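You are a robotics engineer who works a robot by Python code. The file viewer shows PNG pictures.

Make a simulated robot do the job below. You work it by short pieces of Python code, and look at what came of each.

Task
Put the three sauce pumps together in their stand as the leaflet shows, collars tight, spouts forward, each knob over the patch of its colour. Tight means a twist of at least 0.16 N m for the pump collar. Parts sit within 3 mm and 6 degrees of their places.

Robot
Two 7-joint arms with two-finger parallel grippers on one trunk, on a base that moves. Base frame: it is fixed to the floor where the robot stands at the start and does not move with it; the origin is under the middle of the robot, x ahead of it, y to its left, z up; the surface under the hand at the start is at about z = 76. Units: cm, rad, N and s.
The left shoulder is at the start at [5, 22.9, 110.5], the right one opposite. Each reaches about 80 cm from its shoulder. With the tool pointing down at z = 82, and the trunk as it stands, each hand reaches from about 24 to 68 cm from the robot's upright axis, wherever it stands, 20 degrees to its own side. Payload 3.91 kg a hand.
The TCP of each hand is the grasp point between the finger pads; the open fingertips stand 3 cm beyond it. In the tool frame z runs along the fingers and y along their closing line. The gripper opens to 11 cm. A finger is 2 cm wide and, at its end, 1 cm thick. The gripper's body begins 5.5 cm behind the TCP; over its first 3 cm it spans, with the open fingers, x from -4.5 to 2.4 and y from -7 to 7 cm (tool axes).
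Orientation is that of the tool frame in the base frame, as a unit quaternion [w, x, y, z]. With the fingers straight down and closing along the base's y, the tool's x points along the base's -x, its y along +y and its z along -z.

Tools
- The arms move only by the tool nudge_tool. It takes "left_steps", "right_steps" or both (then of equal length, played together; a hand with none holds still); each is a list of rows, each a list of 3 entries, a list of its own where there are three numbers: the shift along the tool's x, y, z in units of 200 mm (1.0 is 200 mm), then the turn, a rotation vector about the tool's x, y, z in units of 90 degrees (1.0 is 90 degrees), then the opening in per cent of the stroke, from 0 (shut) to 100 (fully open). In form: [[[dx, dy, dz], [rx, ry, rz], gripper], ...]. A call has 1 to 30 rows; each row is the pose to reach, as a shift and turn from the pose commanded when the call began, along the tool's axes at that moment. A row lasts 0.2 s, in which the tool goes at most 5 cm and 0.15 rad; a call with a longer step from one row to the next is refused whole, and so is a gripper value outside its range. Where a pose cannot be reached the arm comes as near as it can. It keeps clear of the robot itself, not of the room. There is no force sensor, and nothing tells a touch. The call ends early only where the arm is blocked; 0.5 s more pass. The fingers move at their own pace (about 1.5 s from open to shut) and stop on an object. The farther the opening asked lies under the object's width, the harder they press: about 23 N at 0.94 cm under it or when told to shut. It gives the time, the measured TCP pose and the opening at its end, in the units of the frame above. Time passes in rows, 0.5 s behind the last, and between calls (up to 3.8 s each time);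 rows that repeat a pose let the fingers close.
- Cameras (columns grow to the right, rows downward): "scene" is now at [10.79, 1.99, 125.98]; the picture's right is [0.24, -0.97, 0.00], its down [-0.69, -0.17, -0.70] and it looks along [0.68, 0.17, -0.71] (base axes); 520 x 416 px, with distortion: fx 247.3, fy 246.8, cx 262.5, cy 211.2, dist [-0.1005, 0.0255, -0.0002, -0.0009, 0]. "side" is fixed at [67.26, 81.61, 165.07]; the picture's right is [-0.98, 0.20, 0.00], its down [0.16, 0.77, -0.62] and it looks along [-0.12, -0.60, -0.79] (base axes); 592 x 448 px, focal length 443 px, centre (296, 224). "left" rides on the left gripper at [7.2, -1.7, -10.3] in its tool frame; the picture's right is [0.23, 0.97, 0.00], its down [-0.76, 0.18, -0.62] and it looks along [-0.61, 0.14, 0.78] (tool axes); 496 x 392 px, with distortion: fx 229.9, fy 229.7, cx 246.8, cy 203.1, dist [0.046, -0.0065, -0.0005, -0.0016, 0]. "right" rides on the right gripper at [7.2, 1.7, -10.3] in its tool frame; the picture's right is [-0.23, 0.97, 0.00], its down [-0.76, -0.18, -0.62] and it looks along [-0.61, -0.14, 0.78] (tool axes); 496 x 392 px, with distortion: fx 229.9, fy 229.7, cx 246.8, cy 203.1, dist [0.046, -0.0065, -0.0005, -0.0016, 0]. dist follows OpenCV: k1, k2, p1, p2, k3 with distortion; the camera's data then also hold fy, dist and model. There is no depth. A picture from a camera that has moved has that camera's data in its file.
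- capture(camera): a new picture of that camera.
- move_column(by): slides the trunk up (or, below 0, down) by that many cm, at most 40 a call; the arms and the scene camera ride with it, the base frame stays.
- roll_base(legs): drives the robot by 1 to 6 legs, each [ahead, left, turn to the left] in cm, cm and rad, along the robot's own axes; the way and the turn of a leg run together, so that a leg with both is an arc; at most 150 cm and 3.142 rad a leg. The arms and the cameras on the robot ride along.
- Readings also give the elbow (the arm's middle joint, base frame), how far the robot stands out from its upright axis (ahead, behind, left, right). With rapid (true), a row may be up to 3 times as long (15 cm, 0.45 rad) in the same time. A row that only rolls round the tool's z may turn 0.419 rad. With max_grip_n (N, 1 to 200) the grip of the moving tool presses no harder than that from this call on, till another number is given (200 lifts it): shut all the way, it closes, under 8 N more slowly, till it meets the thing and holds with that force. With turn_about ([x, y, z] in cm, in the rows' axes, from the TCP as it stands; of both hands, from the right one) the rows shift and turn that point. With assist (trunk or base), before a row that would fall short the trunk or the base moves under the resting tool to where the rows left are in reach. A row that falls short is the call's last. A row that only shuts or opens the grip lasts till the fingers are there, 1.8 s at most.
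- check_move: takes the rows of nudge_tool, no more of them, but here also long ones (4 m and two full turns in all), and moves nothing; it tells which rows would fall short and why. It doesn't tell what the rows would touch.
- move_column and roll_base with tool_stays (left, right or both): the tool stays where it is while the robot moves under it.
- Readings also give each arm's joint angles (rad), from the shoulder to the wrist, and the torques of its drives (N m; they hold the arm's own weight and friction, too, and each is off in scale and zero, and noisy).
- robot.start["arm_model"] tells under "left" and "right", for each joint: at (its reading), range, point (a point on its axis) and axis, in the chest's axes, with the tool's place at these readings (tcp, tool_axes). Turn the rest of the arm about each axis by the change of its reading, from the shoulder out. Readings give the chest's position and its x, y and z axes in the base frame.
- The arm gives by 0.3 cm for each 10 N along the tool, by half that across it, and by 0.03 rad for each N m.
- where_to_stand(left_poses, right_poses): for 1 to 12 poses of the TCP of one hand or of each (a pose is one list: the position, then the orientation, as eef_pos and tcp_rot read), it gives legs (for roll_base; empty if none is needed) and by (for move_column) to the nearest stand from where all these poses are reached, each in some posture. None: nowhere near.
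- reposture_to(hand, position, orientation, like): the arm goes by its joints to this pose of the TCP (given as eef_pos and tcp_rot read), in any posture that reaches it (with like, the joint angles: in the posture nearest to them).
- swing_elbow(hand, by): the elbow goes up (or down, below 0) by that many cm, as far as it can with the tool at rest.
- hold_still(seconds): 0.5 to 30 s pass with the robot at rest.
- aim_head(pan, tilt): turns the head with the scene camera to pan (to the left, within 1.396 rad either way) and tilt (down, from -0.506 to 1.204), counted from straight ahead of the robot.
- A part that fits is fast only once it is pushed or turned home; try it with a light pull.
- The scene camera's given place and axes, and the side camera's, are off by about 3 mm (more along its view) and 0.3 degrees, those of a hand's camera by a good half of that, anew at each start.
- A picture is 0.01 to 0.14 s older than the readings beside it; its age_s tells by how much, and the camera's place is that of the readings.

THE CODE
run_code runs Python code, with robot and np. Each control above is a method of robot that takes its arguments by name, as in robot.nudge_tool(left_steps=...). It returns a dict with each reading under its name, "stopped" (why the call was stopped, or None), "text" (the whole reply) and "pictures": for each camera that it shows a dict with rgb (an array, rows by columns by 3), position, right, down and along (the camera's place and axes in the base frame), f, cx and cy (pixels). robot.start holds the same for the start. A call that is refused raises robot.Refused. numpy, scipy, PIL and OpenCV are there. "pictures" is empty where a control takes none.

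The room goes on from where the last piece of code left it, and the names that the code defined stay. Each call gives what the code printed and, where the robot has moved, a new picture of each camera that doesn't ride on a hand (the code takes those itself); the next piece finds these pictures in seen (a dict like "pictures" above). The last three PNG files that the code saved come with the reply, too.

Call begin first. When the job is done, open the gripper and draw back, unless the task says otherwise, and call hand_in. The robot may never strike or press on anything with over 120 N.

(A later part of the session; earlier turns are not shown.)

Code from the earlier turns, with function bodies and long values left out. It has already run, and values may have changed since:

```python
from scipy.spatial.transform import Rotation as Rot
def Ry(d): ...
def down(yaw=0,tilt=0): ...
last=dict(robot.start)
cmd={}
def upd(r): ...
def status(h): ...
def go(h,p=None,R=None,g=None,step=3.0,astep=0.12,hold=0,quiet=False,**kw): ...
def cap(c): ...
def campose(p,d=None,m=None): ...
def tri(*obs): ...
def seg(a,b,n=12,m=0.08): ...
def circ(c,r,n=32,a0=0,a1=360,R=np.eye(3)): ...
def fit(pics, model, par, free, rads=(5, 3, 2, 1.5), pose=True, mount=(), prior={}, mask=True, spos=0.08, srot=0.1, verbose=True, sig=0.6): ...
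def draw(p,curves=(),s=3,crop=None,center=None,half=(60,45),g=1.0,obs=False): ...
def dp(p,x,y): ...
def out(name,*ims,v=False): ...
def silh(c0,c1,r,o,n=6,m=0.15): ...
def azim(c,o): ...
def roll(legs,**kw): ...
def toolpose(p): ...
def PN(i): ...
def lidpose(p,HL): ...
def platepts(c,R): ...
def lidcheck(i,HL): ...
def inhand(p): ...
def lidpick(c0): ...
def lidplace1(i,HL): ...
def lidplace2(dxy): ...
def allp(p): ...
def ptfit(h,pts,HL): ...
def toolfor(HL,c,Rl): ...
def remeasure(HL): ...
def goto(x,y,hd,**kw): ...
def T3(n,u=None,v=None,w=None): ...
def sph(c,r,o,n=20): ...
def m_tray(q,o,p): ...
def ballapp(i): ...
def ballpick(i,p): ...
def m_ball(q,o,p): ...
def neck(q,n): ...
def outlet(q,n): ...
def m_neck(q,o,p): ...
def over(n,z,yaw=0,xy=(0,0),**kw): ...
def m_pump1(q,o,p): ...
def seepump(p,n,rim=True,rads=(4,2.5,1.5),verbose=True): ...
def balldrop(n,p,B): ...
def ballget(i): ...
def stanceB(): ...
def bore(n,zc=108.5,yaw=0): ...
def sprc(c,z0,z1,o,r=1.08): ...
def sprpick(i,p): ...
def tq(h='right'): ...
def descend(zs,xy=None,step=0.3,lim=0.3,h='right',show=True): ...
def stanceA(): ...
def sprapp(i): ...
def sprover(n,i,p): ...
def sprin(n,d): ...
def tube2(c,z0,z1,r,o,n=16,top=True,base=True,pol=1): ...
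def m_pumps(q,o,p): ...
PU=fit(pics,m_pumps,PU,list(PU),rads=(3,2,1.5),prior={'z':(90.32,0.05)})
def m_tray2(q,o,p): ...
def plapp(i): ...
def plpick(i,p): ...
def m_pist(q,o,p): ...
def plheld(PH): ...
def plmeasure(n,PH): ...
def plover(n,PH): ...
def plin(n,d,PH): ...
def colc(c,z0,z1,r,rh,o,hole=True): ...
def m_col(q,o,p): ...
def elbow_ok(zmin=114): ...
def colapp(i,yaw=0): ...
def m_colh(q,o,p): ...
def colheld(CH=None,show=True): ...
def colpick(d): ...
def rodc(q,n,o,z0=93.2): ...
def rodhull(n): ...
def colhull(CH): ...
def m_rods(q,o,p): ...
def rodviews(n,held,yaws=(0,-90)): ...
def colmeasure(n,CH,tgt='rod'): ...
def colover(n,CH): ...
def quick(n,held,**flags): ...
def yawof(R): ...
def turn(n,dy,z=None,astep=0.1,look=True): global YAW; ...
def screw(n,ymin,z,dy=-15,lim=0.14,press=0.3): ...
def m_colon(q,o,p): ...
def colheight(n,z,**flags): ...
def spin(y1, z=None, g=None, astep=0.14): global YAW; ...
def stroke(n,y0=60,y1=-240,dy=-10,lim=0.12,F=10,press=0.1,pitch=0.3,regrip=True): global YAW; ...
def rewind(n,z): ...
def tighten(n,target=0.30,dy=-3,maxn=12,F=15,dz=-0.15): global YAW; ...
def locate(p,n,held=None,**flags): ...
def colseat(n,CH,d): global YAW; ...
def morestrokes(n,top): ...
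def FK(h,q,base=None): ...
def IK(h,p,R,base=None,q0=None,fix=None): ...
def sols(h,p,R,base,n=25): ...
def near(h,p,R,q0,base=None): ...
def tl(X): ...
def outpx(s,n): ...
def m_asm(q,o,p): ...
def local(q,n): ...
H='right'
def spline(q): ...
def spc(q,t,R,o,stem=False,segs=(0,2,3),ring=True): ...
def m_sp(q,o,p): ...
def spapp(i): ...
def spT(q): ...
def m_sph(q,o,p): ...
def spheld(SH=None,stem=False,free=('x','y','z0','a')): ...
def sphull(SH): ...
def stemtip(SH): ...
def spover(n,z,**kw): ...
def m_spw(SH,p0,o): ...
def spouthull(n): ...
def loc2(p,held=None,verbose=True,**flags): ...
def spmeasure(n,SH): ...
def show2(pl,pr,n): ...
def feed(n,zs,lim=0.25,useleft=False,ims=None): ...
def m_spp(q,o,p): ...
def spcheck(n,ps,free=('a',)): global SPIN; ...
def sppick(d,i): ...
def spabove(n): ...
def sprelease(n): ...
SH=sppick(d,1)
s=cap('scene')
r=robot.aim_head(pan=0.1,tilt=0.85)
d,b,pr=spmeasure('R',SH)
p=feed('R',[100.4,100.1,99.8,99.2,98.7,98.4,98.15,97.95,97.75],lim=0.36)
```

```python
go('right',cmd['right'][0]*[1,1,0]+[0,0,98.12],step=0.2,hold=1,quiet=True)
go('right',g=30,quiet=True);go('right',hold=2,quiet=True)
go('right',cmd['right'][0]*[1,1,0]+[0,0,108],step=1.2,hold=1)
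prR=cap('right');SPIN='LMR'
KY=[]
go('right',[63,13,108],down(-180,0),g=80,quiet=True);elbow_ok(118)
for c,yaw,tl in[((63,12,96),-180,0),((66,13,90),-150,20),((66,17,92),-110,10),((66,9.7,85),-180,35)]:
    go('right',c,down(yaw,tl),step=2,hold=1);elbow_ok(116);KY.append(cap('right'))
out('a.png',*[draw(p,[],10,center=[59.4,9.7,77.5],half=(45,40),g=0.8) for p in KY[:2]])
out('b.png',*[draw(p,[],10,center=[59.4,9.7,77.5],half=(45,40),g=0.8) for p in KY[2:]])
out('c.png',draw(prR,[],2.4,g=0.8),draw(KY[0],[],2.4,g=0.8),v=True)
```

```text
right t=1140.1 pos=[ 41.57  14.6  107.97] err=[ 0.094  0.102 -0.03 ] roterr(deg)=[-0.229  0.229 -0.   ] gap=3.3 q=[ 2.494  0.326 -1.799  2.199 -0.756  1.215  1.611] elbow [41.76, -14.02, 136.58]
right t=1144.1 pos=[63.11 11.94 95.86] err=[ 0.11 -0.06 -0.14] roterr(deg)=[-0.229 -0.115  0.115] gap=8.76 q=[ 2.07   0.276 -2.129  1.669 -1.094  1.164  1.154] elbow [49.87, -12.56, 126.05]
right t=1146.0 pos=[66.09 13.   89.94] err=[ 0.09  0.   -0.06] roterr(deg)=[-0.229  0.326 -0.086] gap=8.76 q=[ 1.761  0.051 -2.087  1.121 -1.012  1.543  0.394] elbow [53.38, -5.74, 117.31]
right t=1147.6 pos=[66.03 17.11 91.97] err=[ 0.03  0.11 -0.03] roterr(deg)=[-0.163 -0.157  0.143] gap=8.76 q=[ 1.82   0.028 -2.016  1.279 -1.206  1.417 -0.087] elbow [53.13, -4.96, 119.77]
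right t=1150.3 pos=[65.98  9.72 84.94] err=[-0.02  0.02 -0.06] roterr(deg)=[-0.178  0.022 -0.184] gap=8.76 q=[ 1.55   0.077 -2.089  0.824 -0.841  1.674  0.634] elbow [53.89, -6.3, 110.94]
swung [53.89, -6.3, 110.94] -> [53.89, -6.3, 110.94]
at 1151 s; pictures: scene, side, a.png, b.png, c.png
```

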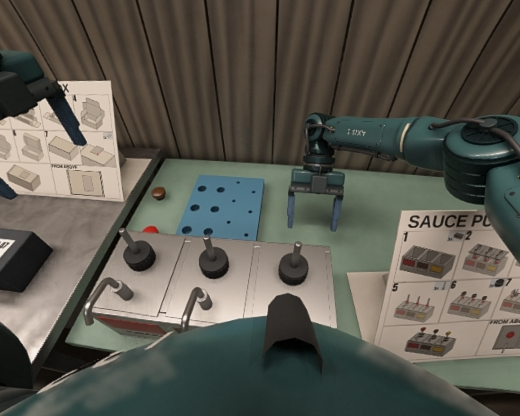

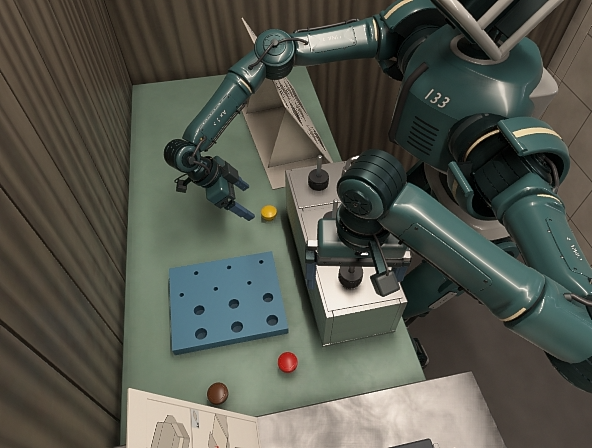

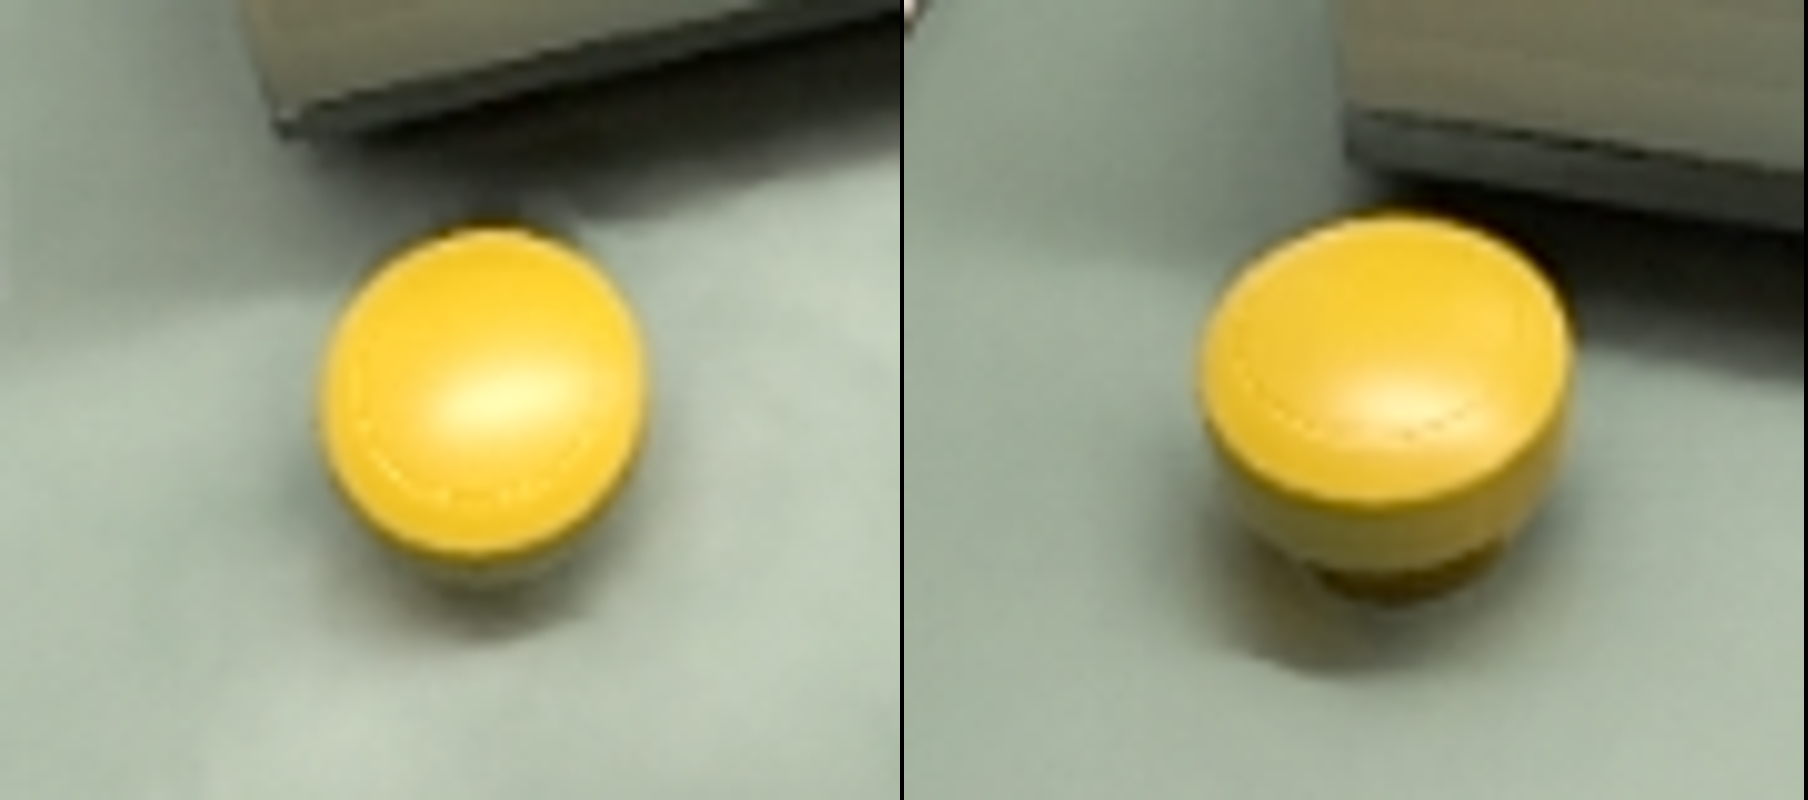

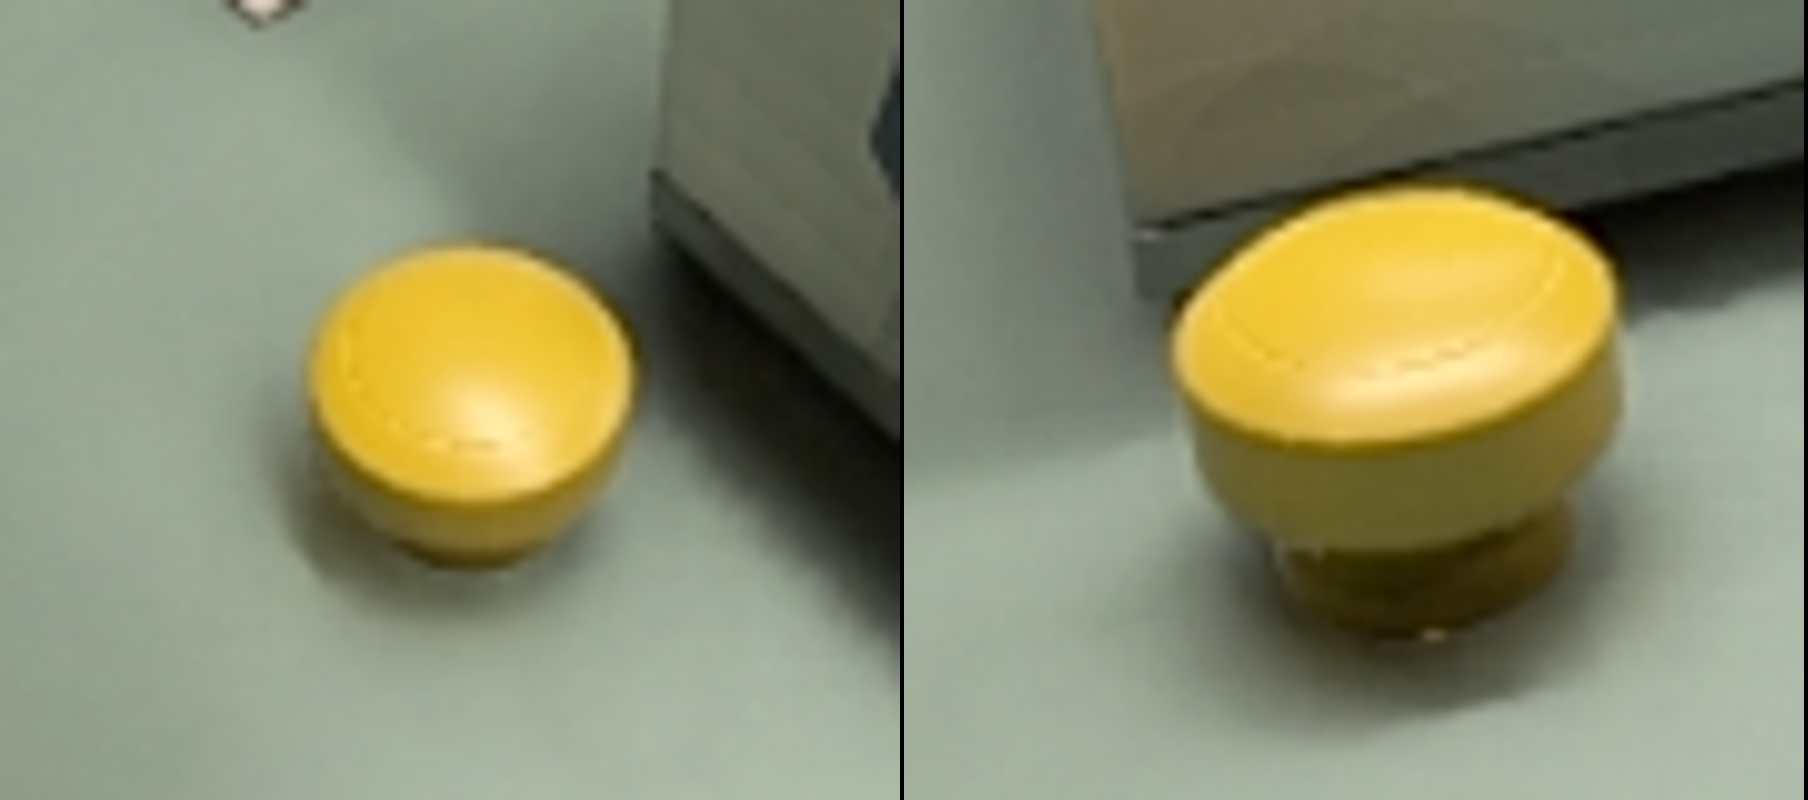

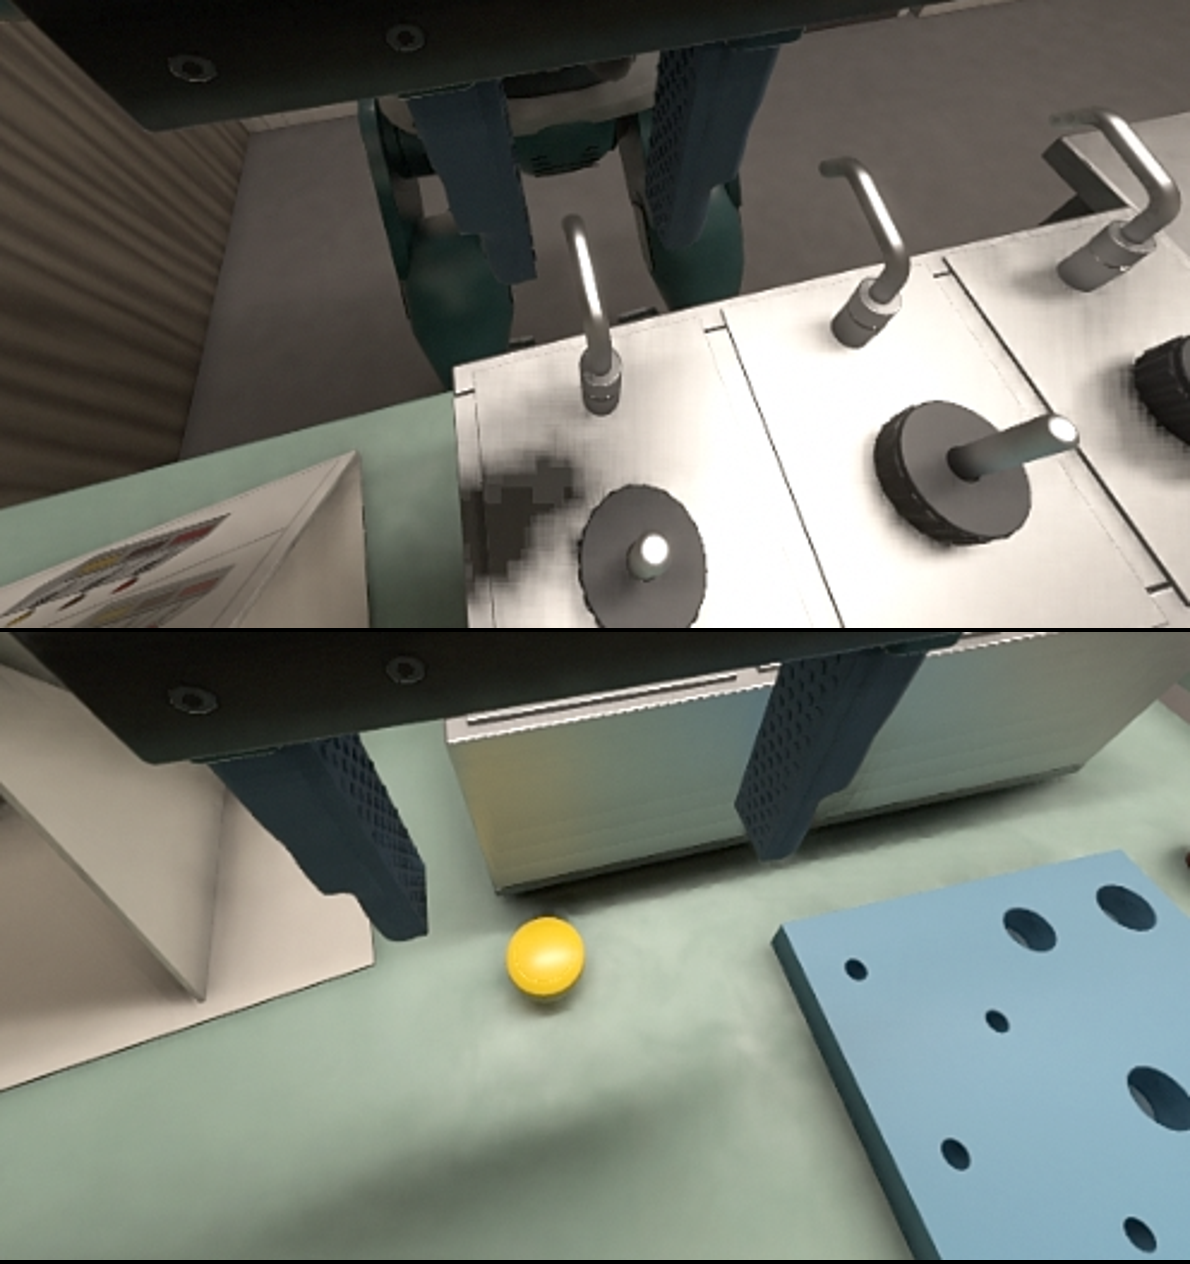

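```python
s1=cap('side');sc1=cap('scene')
go('right',(64,13,96),down(-170,10),step=2,hold=1)
s2=cap('side');sc2=cap('scene')
s0=dict(robot.start['pictures']['side'],cam='side')
out('a.png',*[draw(s,[],4.5,crop=(225,5,345,195)) for s in(s0,s1,s2)])
out('b.png',*[draw(s,[],5,crop=(360,100,520,370)) for s in(sc1,sc2)])
```

```text
right t=1153.0 pos=[64.08 13.05 95.96] err=[ 0.08  0.05 -0.04] roterr(deg)=[-0.264  0.001  0.162] gap=8.76 q=[ 1.929  0.223 -2.021  1.442 -1.025  1.389  0.871] elbow [51.94, -10.78, 122.74]
at 1153 s; pictures: scene, side, a.png, b.png
```

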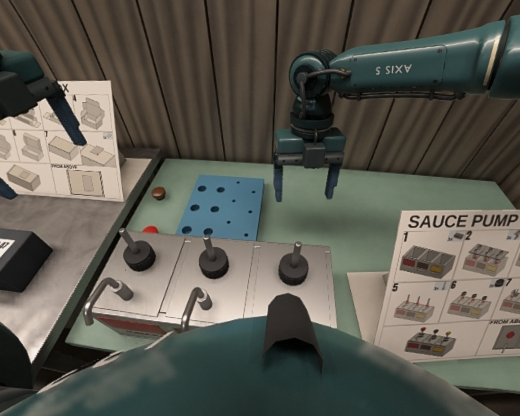

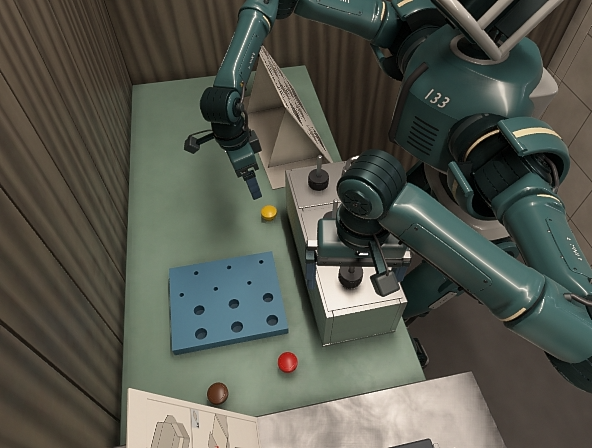

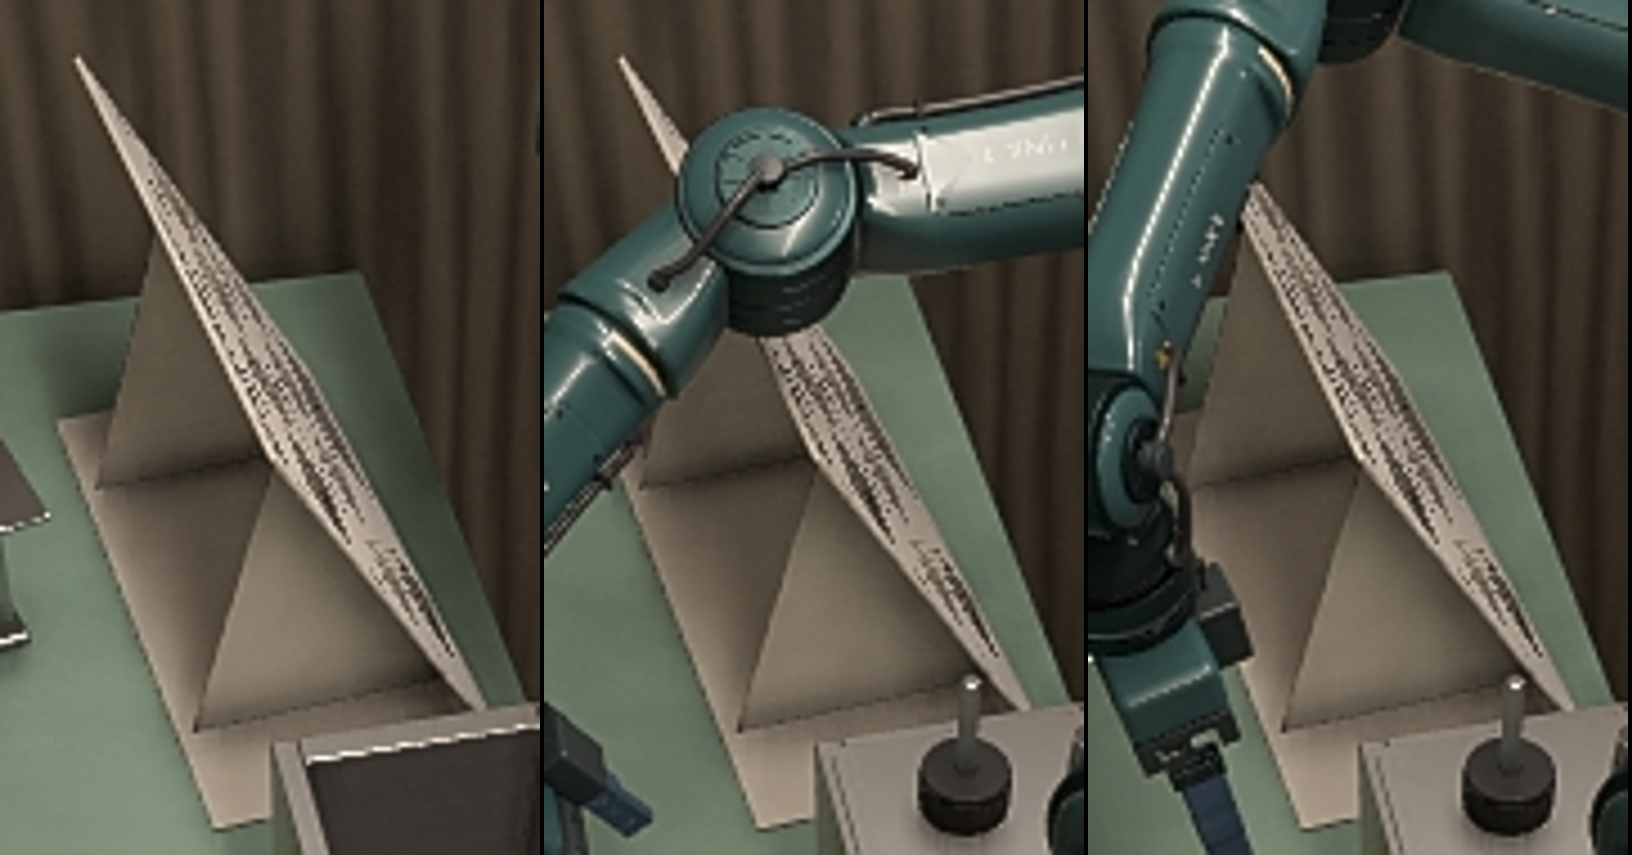

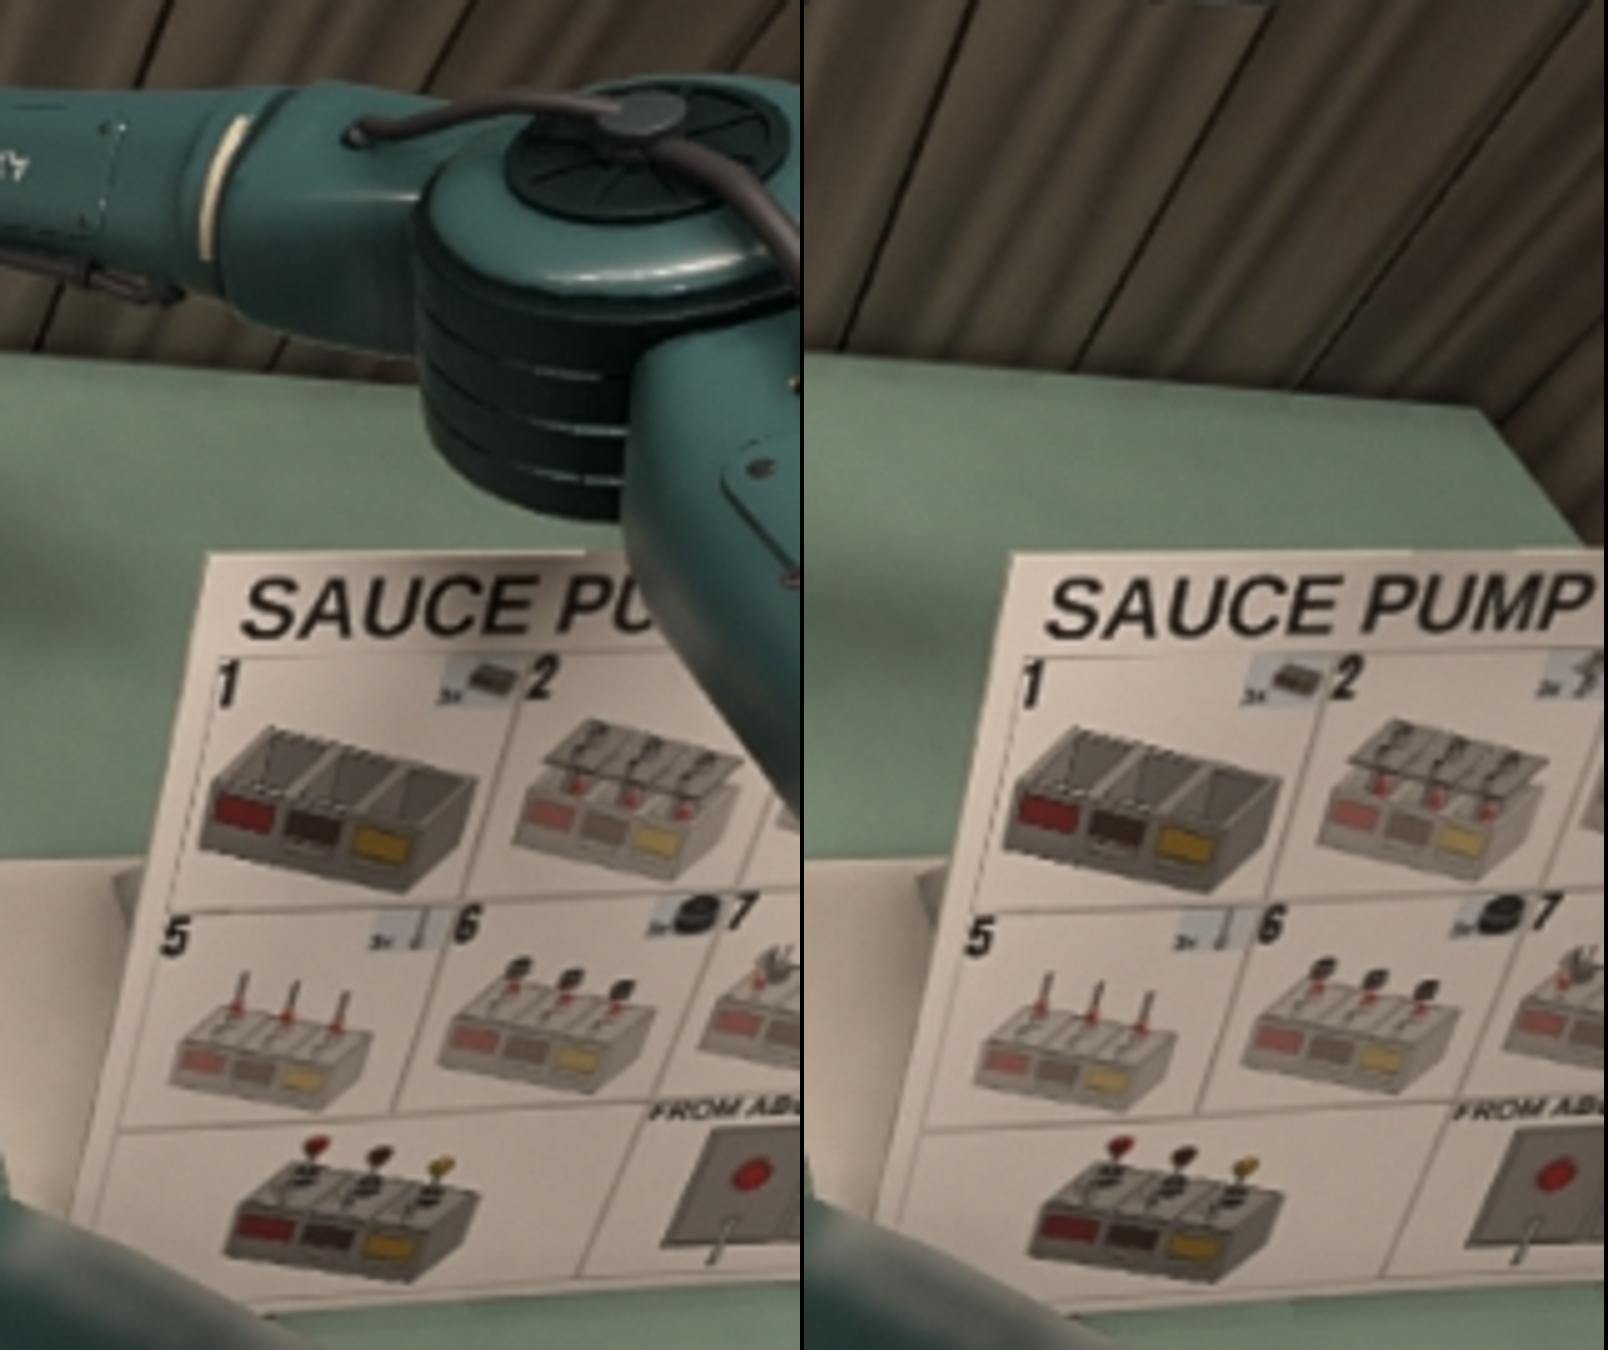

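```python
def knc(q,t,R,o,parts='tbsf'):
    ol=R.T@(o-t);az=azim([0,0],ol);el=np.degrees(np.arctan2(ol[2]-q['zb'],np.hypot(*ol[:2])));cs=[]
    if 't' in parts: cs.append(circ([0,0,q['zb']],q['r1'],26,az-(180 if el>42 else 105),az+(180 if el>42 else 105)))   # top rim
    if 'b' in parts and el<68: cs.append(circ([0,0,q['za']],q['r0'],14,az-60,az+60))     # lower rim of the head
    if 'f' in parts and el<50: cs.append(circ([0,0,0.03],q['r2'],8,az-40,az+40))        # foot
    if 's' in parts and el<28: cs+=silh([0,0,0.1],[0,0,0.7],q['r2'],ol,3,0.1)
    return [c@R.T+t for c in cs]
def m_kn(q,o,p): return knc(q,np.array([q['x'],q['y'],q['z']]),np.eye(3),o)
KN=dict(x=59.4,y=9.7,z=76,za=77.4-76,zb=2.3,r1=1.9,r0=1.85,r2=1.3)
for p in KY:
    draw(p,[],10,center=[59.4,9.7,77.5],half=(45,40))
print(tri((KY[0],dp(KY[0],484,392)),(KY[1],dp(KY[1],1386-904,362)),(KY[2],dp(KY[2],472,378)),(KY[3],dp(KY[3],1396-904,325))))
```

```text
(array([59.591, 10.139, 78.392]), [array([-0.1,  1.2]), array([ 0.2, -0.5]), array([ 0.7, -0.6]), array([0.3, 0.4])])
at 1153 s; pictures: none, as the robot has not moved
```

```python
KN.update(x=59.6,y=10.13,zb=2.35,za=1.3)
q=fit(KY,m_kn,KN,['x','y','zb','za','r1','r0','r2'],rads=(3,2,1.5,1.2),prior={'r0':(1.85,0.05)})
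KN=q
out('a.png',*[draw(p,m_kn(q,campose(p)[0],p),10,center=[59.6,10.1,77.5],half=(45,35),g=0.8) for p in KY[:2]])
out('b.png',*[draw(p,m_kn(q,campose(p)[0],p),10,center=[59.6,10.1,77.5],half=(45,35),g=0.8) for p in KY[2:]])
```

```text
x=59.574(0.067) y=10.120(0.047) zb=2.532(0.070) za=1.400(0.083) r1=1.968(0.010) r0=1.884(0.035) r2=1.266(0.076)
   right 26 med|e|=0.11 [-0.081  0.009  0.034  0.002  0.042 -0.005]
   right 47 med|e|=0.12 [ 0.033 -0.005 -0.041  0.001 -0.016  0.004]
   right 39 med|e|=0.11 [ 0.076  0.032 -0.045  0.019 -0.038  0.009]
   right 45 med|e|=0.11 [-0.028 -0.035  0.02  -0.004  0.004  0.006]
at 1153 s; pictures: a.png, b.png
```

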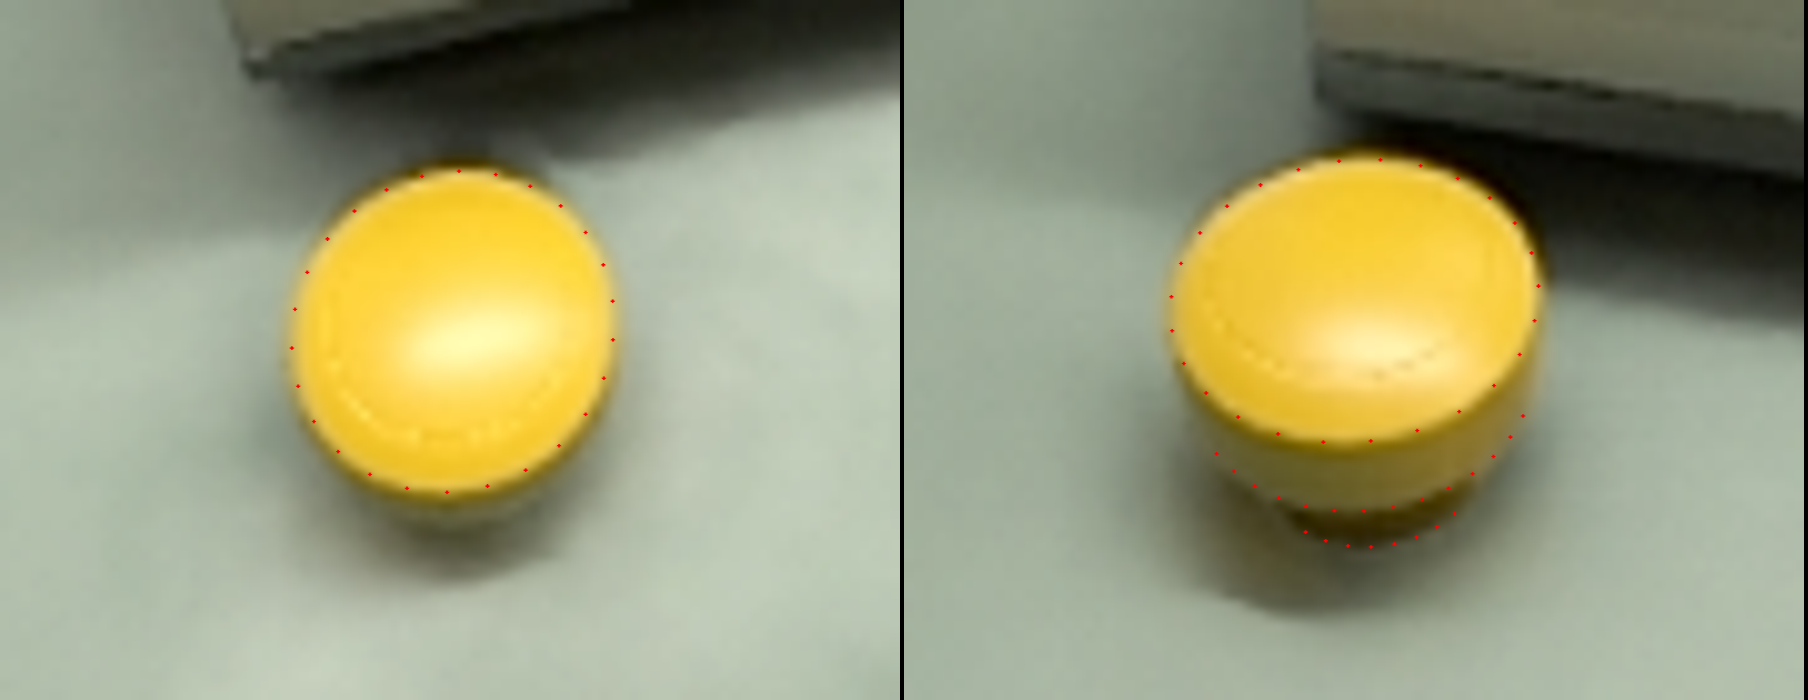

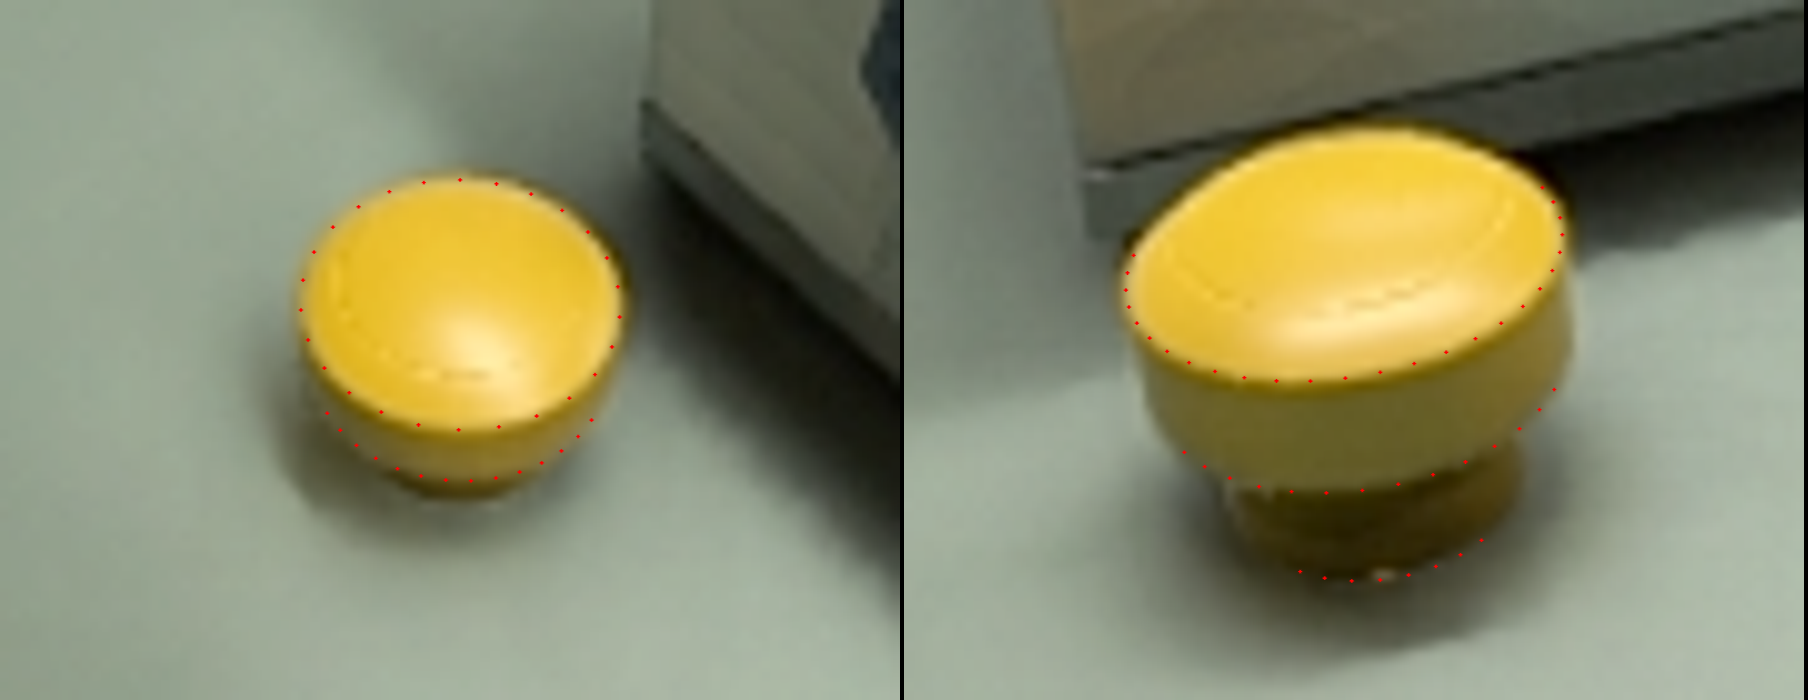

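```python
LEAF=np.vstack([seg([53,0.6,102.5],[57.4,-41.5,102.5],43,0),seg([53,0.6,102.5],[42,0,76],25,0)])
def armclear(h,q,base=None,obs=LEAF):
    p,T,pts=FK(h,q,base);A=np.vstack([seg(pts[1],pts[3],16,0),seg(pts[3],pts[4],6,0),seg(pts[4],pts[5],14,0),seg(pts[5],p-T[:,2]*8,6,0)])
    return np.linalg.norm(A[:,None]-obs[None],axis=2).min()
def kpose(c,yaw,tl,dz=1.75):
    R=down(yaw,tl);return np.array([c[0],c[1],77.95])-dz*R[:,2],R
p,R=kpose([59.57,10.12],-180,8)
for q,e,m in sols('right',p,R,None,40):
    if q[0]>1 and q[5]>0: print(np.round(q,2),np.round(e),round(m,2),'clear %.1f'%armclear('right',q))
print('now',armclear('right',last['right_joint angles']),'then',armclear('right',[1.55,0.077,-2.089,0.824,-0.841,1.674,0.634]))
```

```text
[ 1.89  0.1  -2.51  1.62 -0.95  0.76  1.02] [ 53.  -7. 121.] 0.05 clear 8.5
[ 1.82  0.18 -2.39  1.62 -1.11  0.86  1.11] [ 53. -10. 119.] 0.18 clear 7.9
[ 1.58  0.35 -2.05  1.62 -1.44  1.14  1.21] [ 53. -15. 112.] 0.52 clear 5.8
[ 1.38  0.42 -1.78  1.62 -1.63  1.35  1.21] [ 51. -17. 107.] 0.66 clear 2.3
[ 1.36  0.43 -1.74  1.62 -1.65  1.37  1.21] [ 51. -17. 106.] 0.64 clear 1.8
[ 1.3   0.43 -1.67  1.62 -1.7   1.43  1.21] [ 51. -17. 105.] 0.58 clear 0.7
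[ 1.29  0.43 -1.65  1.62 -1.71  1.44  1.21] [ 51. -17. 104.] 0.57 clear 0.6
[ 1.16  0.43 -1.48  1.62 -1.82  1.56  1.18] [ 50. -17. 101.] 0.45 clear 2.4
[ 1.03  0.41 -1.31  1.62 -1.93  1.67  1.15] [ 48. -16.  98.] 0.33 clear 4.9
now 17.884580756688894 then 8.239269449052454
at 1153 s; pictures: none, as the robot has not moved
```

```python
for base in[(18,17,0,119),(18,24,0,112.7),(18,24,0,119),(17.8,24,13,112.7),(17.8,24,13,118)]:
    print(base)
    o=[(q,e,m) for q,e,m in sols('right',p,R,base,40) if q[0]>1 and q[5]>0 and m>0.1]
    for q,e,m in o[:4]: print('  ',np.round(q,2),np.round(e),round(m,2),'clear %.1f'%armclear('right',q,base))
    near('right',[48.5,14.5,101.5],R,[2.4,0.25,-1.9,2.2,-0.9,1.0,1.6],base)
```

```text
(18, 17, 0, 119)
   [ 1.54  0.25 -2.22  1.51 -1.4   0.97  1.17] [ 53. -12. 117.] 0.35 clear 7.4
   [ 1.29  0.37 -1.86  1.51 -1.68  1.23  1.18] [ 51. -15. 110.] 0.71 clear 4.3
   [ 1.25  0.38 -1.8   1.51 -1.72  1.27  1.17] [ 51. -15. 109.] 0.74 clear 3.6
   [ 1.01  0.39 -1.46  1.51 -1.95  1.49  1.11] [ 48. -16. 104.] 0.51 clear 1.2
[ 48.5  14.5 101.5] yaw -180 q [ 2.11  0.26 -2.05  2.06 -1.05  1.08  1.5 ] err 0.00 elbow [ 49. -12. 134.] margin 0.45
(18, 24, 0, 112.7)
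   [ 1.71  0.49 -2.23  1.72 -1.37  1.03  1.09] [ 51. -12. 115.] 0.34 clear 6.2
   [ 1.68  0.5  -2.19  1.72 -1.4   1.06  1.1 ] [ 51. -12. 115.] 0.38 clear 6.0
   [ 1.24  0.63 -1.59  1.72 -1.74  1.46  1.1 ] [ 48. -16. 104.] 0.54 clear 0.8
   [ 1.2   0.63 -1.53  1.72 -1.77  1.5   1.09] [ 47. -16. 103.] 0.51 clear 1.5
[ 48.5  14.5 101.5] yaw -180 q [ 2.32  0.52 -2.08  2.17 -0.91  1.21  1.32] err 0.00 elbow [ 44. -13. 131.] margin 0.35
(18, 24, 0, 119)
   [ 1.62  0.38 -2.35  1.6  -1.36  0.87  1.07] [ 52.  -9. 119.] 0.21 clear 7.7
   [ 1.37  0.54 -1.96  1.6  -1.64  1.15  1.09] [ 50. -13. 113.] 0.6 clear 4.7
   [ 1.11  0.58 -1.6   1.6  -1.85  1.38  1.05] [ 47. -14. 107.] 0.63 clear 1.0
   [ 1.04  0.58 -1.5   1.6  -1.9   1.44  1.03] [ 46. -14. 105.] 0.57 clear 0.6
[ 48.5  14.5 101.5] yaw -180 q [ 2.13  0.51 -2.1   2.2  -1.13  1.14  1.43] err 0.00 elbow [ 47. -13. 133.] margin 0.31
(17.8, 24, 13, 112.7)
   [ 1.81  0.78 -2.37  1.93 -1.46  0.96  1.22] [ 55. -12. 117.] 0.19 clear 7.8
   [ 1.48  0.93 -1.93  1.93 -1.65  1.23  1.23] [ 53. -16. 110.] 0.59 clear 4.7
   [ 1.36  0.95 -1.78  1.93 -1.69  1.31  1.22] [ 52. -16. 108.] 0.59 clear 3.3
   [ 1.01  0.95 -1.35  1.93 -1.82  1.51  1.18] [ 50. -17. 103.] 0.5 clear 1.4
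[ 48.5  14.5 101.5] yaw -180 q [ 2.43  0.79 -2.19  2.35 -0.96  1.24  1.47] err 0.00 elbow [ 48. -14. 129.] margin 0.16
(17.8, 24, 13, 118)
   [ 1.35  0.88 -1.93  1.83 -1.73  1.15  1.21] [ 53. -15. 113.] 0.63 clear 5.8
   [ 1.25  0.9  -1.81  1.83 -1.77  1.21  1.2 ] [ 52. -15. 111.] 0.68 clear 4.8
   [ 1.19  0.91 -1.73  1.83 -1.8   1.25  1.19] [ 52. -15. 110.] 0.68 clear 4.1
   [ 1.15  0.91 -1.68  1.83 -1.81  1.28  1.18] [ 51. -16. 109.] 0.68 clear 3.6
[ 48.5  14.5 101.5] yaw -180 q [ 2.26  0.79 -2.21  2.39 -1.16  1.16  1.56] err 0.00 elbow [ 51. -13. 132.] margin 0.13
at 1153 s; pictures: none, as the robot has not moved
```

```python
def gmove(p1,R=None,step=2.0,want=9.0,need=7.0,**kw):
    p0=cmd['right'][0].copy();k=max(1,int(np.ceil(np.linalg.norm(p1-p0)/step)))
    for i in range(1,k+1):
        go('right',p0+(p1-p0)*i/k,R,quiet=True,step=1.0,**kw)
        c=armclear('right',last['right_joint angles'])
        if c<want and last['right_joint angles'][2]>-2.45:
            upd(robot.swing_elbow(hand='right',by=2.0));c2=armclear('right',last['right_joint angles']);print('  swung %.1f -> %.1f'%(c,c2));c=c2
        assert c>need,c
    print(status('right'),'elbow',last['right_elbow'],'clear %.1f'%c)
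pK,RK=kpose([KN['x'],KN['y']],-180,10)
go('right',pK+[0.5,0,16],RK,g=55,quiet=True)
upd(robot.swing_elbow(hand='right',by=5.0))
gmove(pK+[0.3,0,5.5])
p=cap('right')
q=fit([p],m_kn,KN,['x','y'],rads=(3,2,1.5),pose=False)
d=kpose([q['x'],q['y']],-180,10)[0]-toolpose(p)[0];print(d)
out('a.png',draw(p,m_kn(q,campose(p)[0],p),3,g=0.8))
s=cap('side');out('b.png',draw(s,[],6,crop=(215,60,345,240),g=0.8))
```

```text
right t=1160.4 pos=[60.23 10.1  85.16] err=[ 0.052 -0.02  -0.013] roterr(deg)=[-0.352  0.098 -0.084] gap=6.07 q=[ 1.848  0.269 -2.241  1.639 -1.11   1.056  1.098] elbow [52.68, -12.63, 120.13] clear 10.4
x=59.529(0.014) y=10.043(0.014)
   right 34 med|e|=0.15 [0. 0. 0. 0. 0. 0.]
[-0.433  0.034 -5.563]
at 1160 s; pictures: scene, side, a.png, b.png
```

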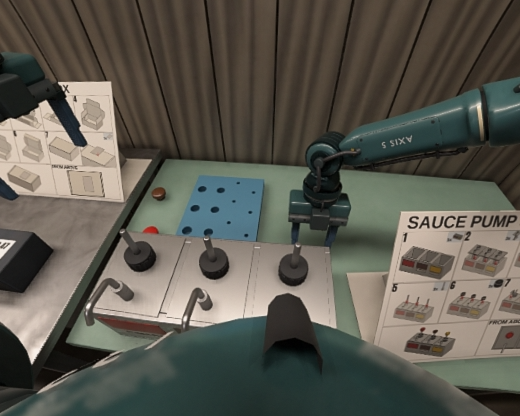

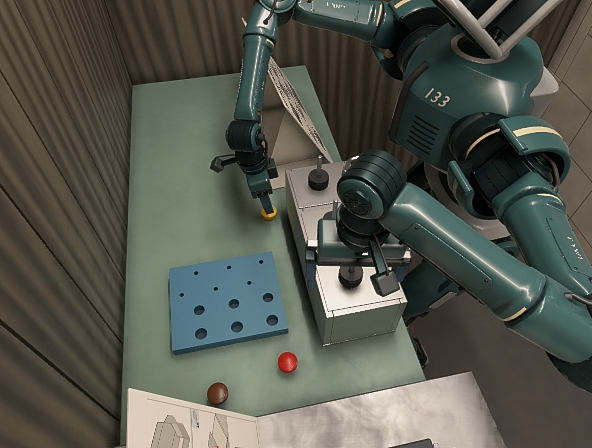

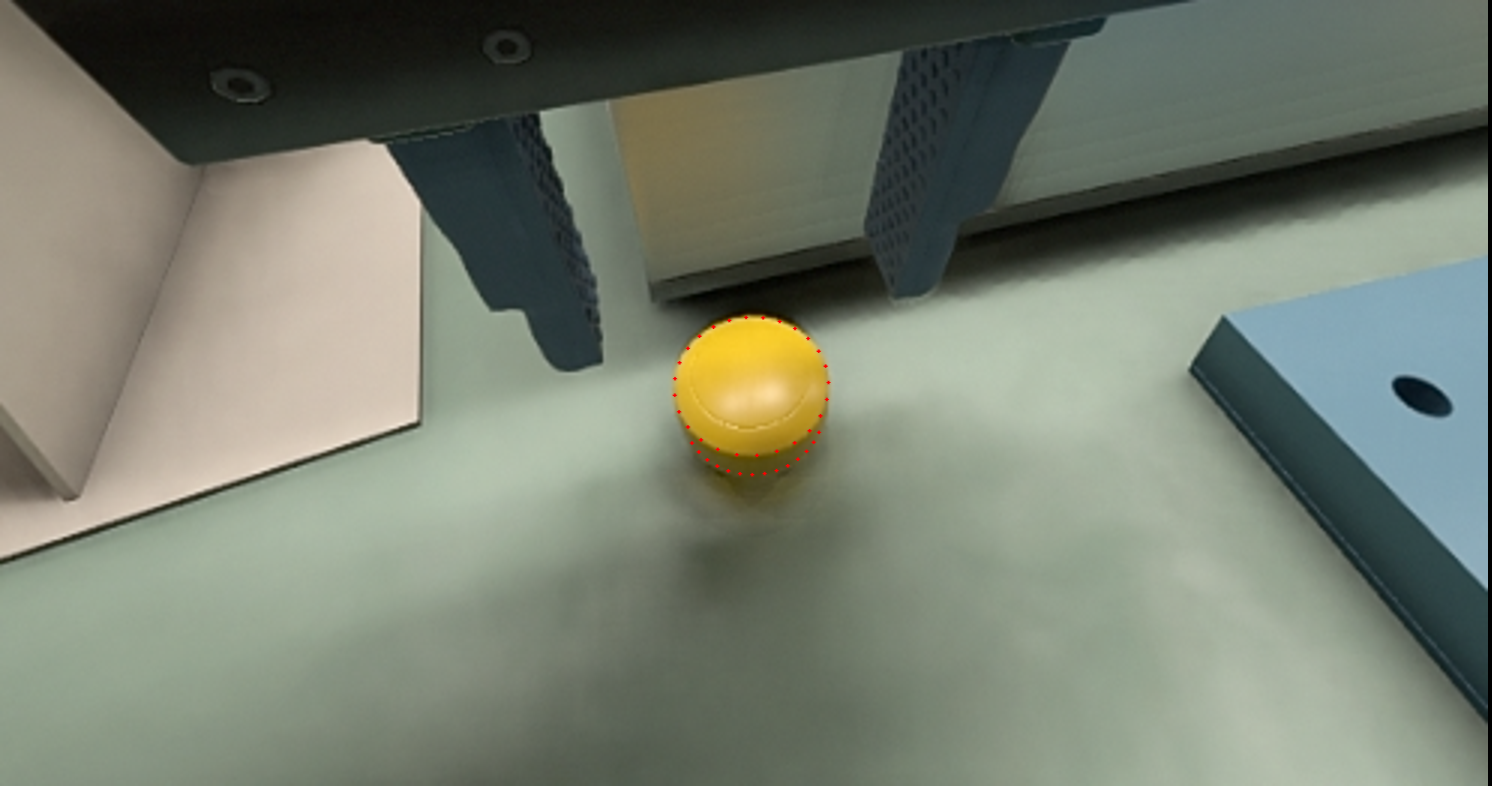

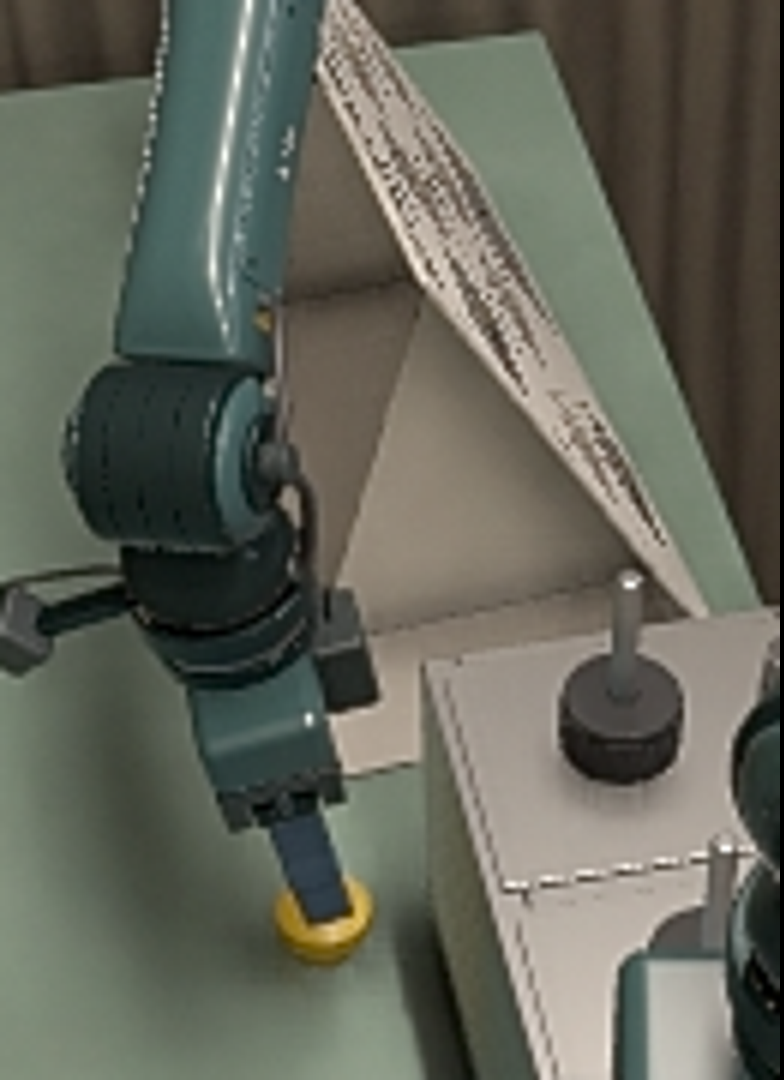

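```python
def knT(q):
    R=Rot.from_rotvec(np.radians([q['rx'],q['ry'],0])).as_matrix();return np.array([q['x'],q['y'],q['z']])-R@[0,0,q['zb']],R   # x,y,z: centre of the top rim
def m_knh(q,o,p):
    t,R=knT(q);ol=R.T@(o-t);az=azim([0,0],ol)
    cs=[circ([0,0,q['zb']],q['r1'],14,az-62,az+62),circ([0,0,q['zb']],q['r1'],12,az+125,az+235),circ([0,0,q['za']],q['r0'],12,az-55,az+55)]
    return [c@R.T+t for c in cs]
def knheld(KH=None,tl=0,free=('x','y','z','ry'),zs=0.1):
    p=cap(H);h=inhand(p)
    if KH is None:
        c=np.array([0,0,-1.75])+Ry(tl)@[0,0,0.58];KH=dict(KN,x=c[0],y=0,z=c[2],rx=0,ry=tl)
    KH=fit([h],m_knh,KH,list(free),rads=(3,2,1.5),pose=False,mask=False,prior={'z':(KH['z'],zs),'ry':(KH['ry'],1.5)})
    return KH,draw(h,m_knh(KH,campose(h)[0],h),6,crop=(195,170,305,285),g=0.8)
gmove(cmd['right'][0]+d+[0,0,0.05],step=1.5,want=8.3,need=6.8);go('right',hold=1,quiet=True)
KH0,im0=knheld(tl=10)
go('right',g=0,max_grip_n=25,quiet=True);go('right',hold=2)
KH1,im1=knheld(KH0)
go('right',cmd['right'][0]+[0.2,0,3],step=0.6,quiet=True)
go('right',cmd['right'][0]+[0.8,0,10],step=1.5,hold=1)
KH,im2=knheld(KH1)
out('a.png',im0,im1,im2)
```

```text
swung 7.9 -> 8.4
  swung 7.6 -> 7.9
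right t=1165.4 pos=[59.68 10.01 79.5 ] err=[-0.066 -0.143 -0.16 ] roterr(deg)=[-0.353 -0.016 -0.084] gap=6.07 q=[ 1.794  0.188 -2.367  1.595 -1.093  0.909  1.08 ] elbow [53.18, -10.37, 118.04] clear 7.9
x=-0.079(0.033) y=0.025(0.017) z=-1.070(0.068) ry=9.412(0.859)
   right 31 med|e|=0.14 [0. 0. 0. 0. 0. 0.]
right t=1167.4 pos=[59.66 10.02 79.47] err=[-0.086 -0.133 -0.19 ] roterr(deg)=[-0.353 -0.016 -0.084] gap=3.8 q=[ 1.792  0.188 -2.365  1.595 -1.093  0.909  1.08 ] elbow [53.26, -10.32, 117.98]
x=-0.099(0.032) y=0.048(0.018) z=-1.010(0.067) ry=9.928(0.846)
   right 30 med|e|=0.12 [0. 0. 0. 0. 0. 0.]
right t=1171.0 pos=[60.65 10.24 92.66] err=[-0.096  0.087 -0.   ] roterr(deg)=[-0.352  0.098 -0.084] gap=3.8 q=[ 1.965  0.318 -2.143  1.656 -1.03   1.21   1.08 ] elbow [51.06, -13.86, 123.63]
x=-0.109(0.036) y=0.045(0.016) z=-0.999(0.065) ry=10.152(0.573)
   right 35 med|e|=0.10 [0. 0. 0. 0. 0. 0.]
at 1171 s; pictures: scene, side, a.png
```

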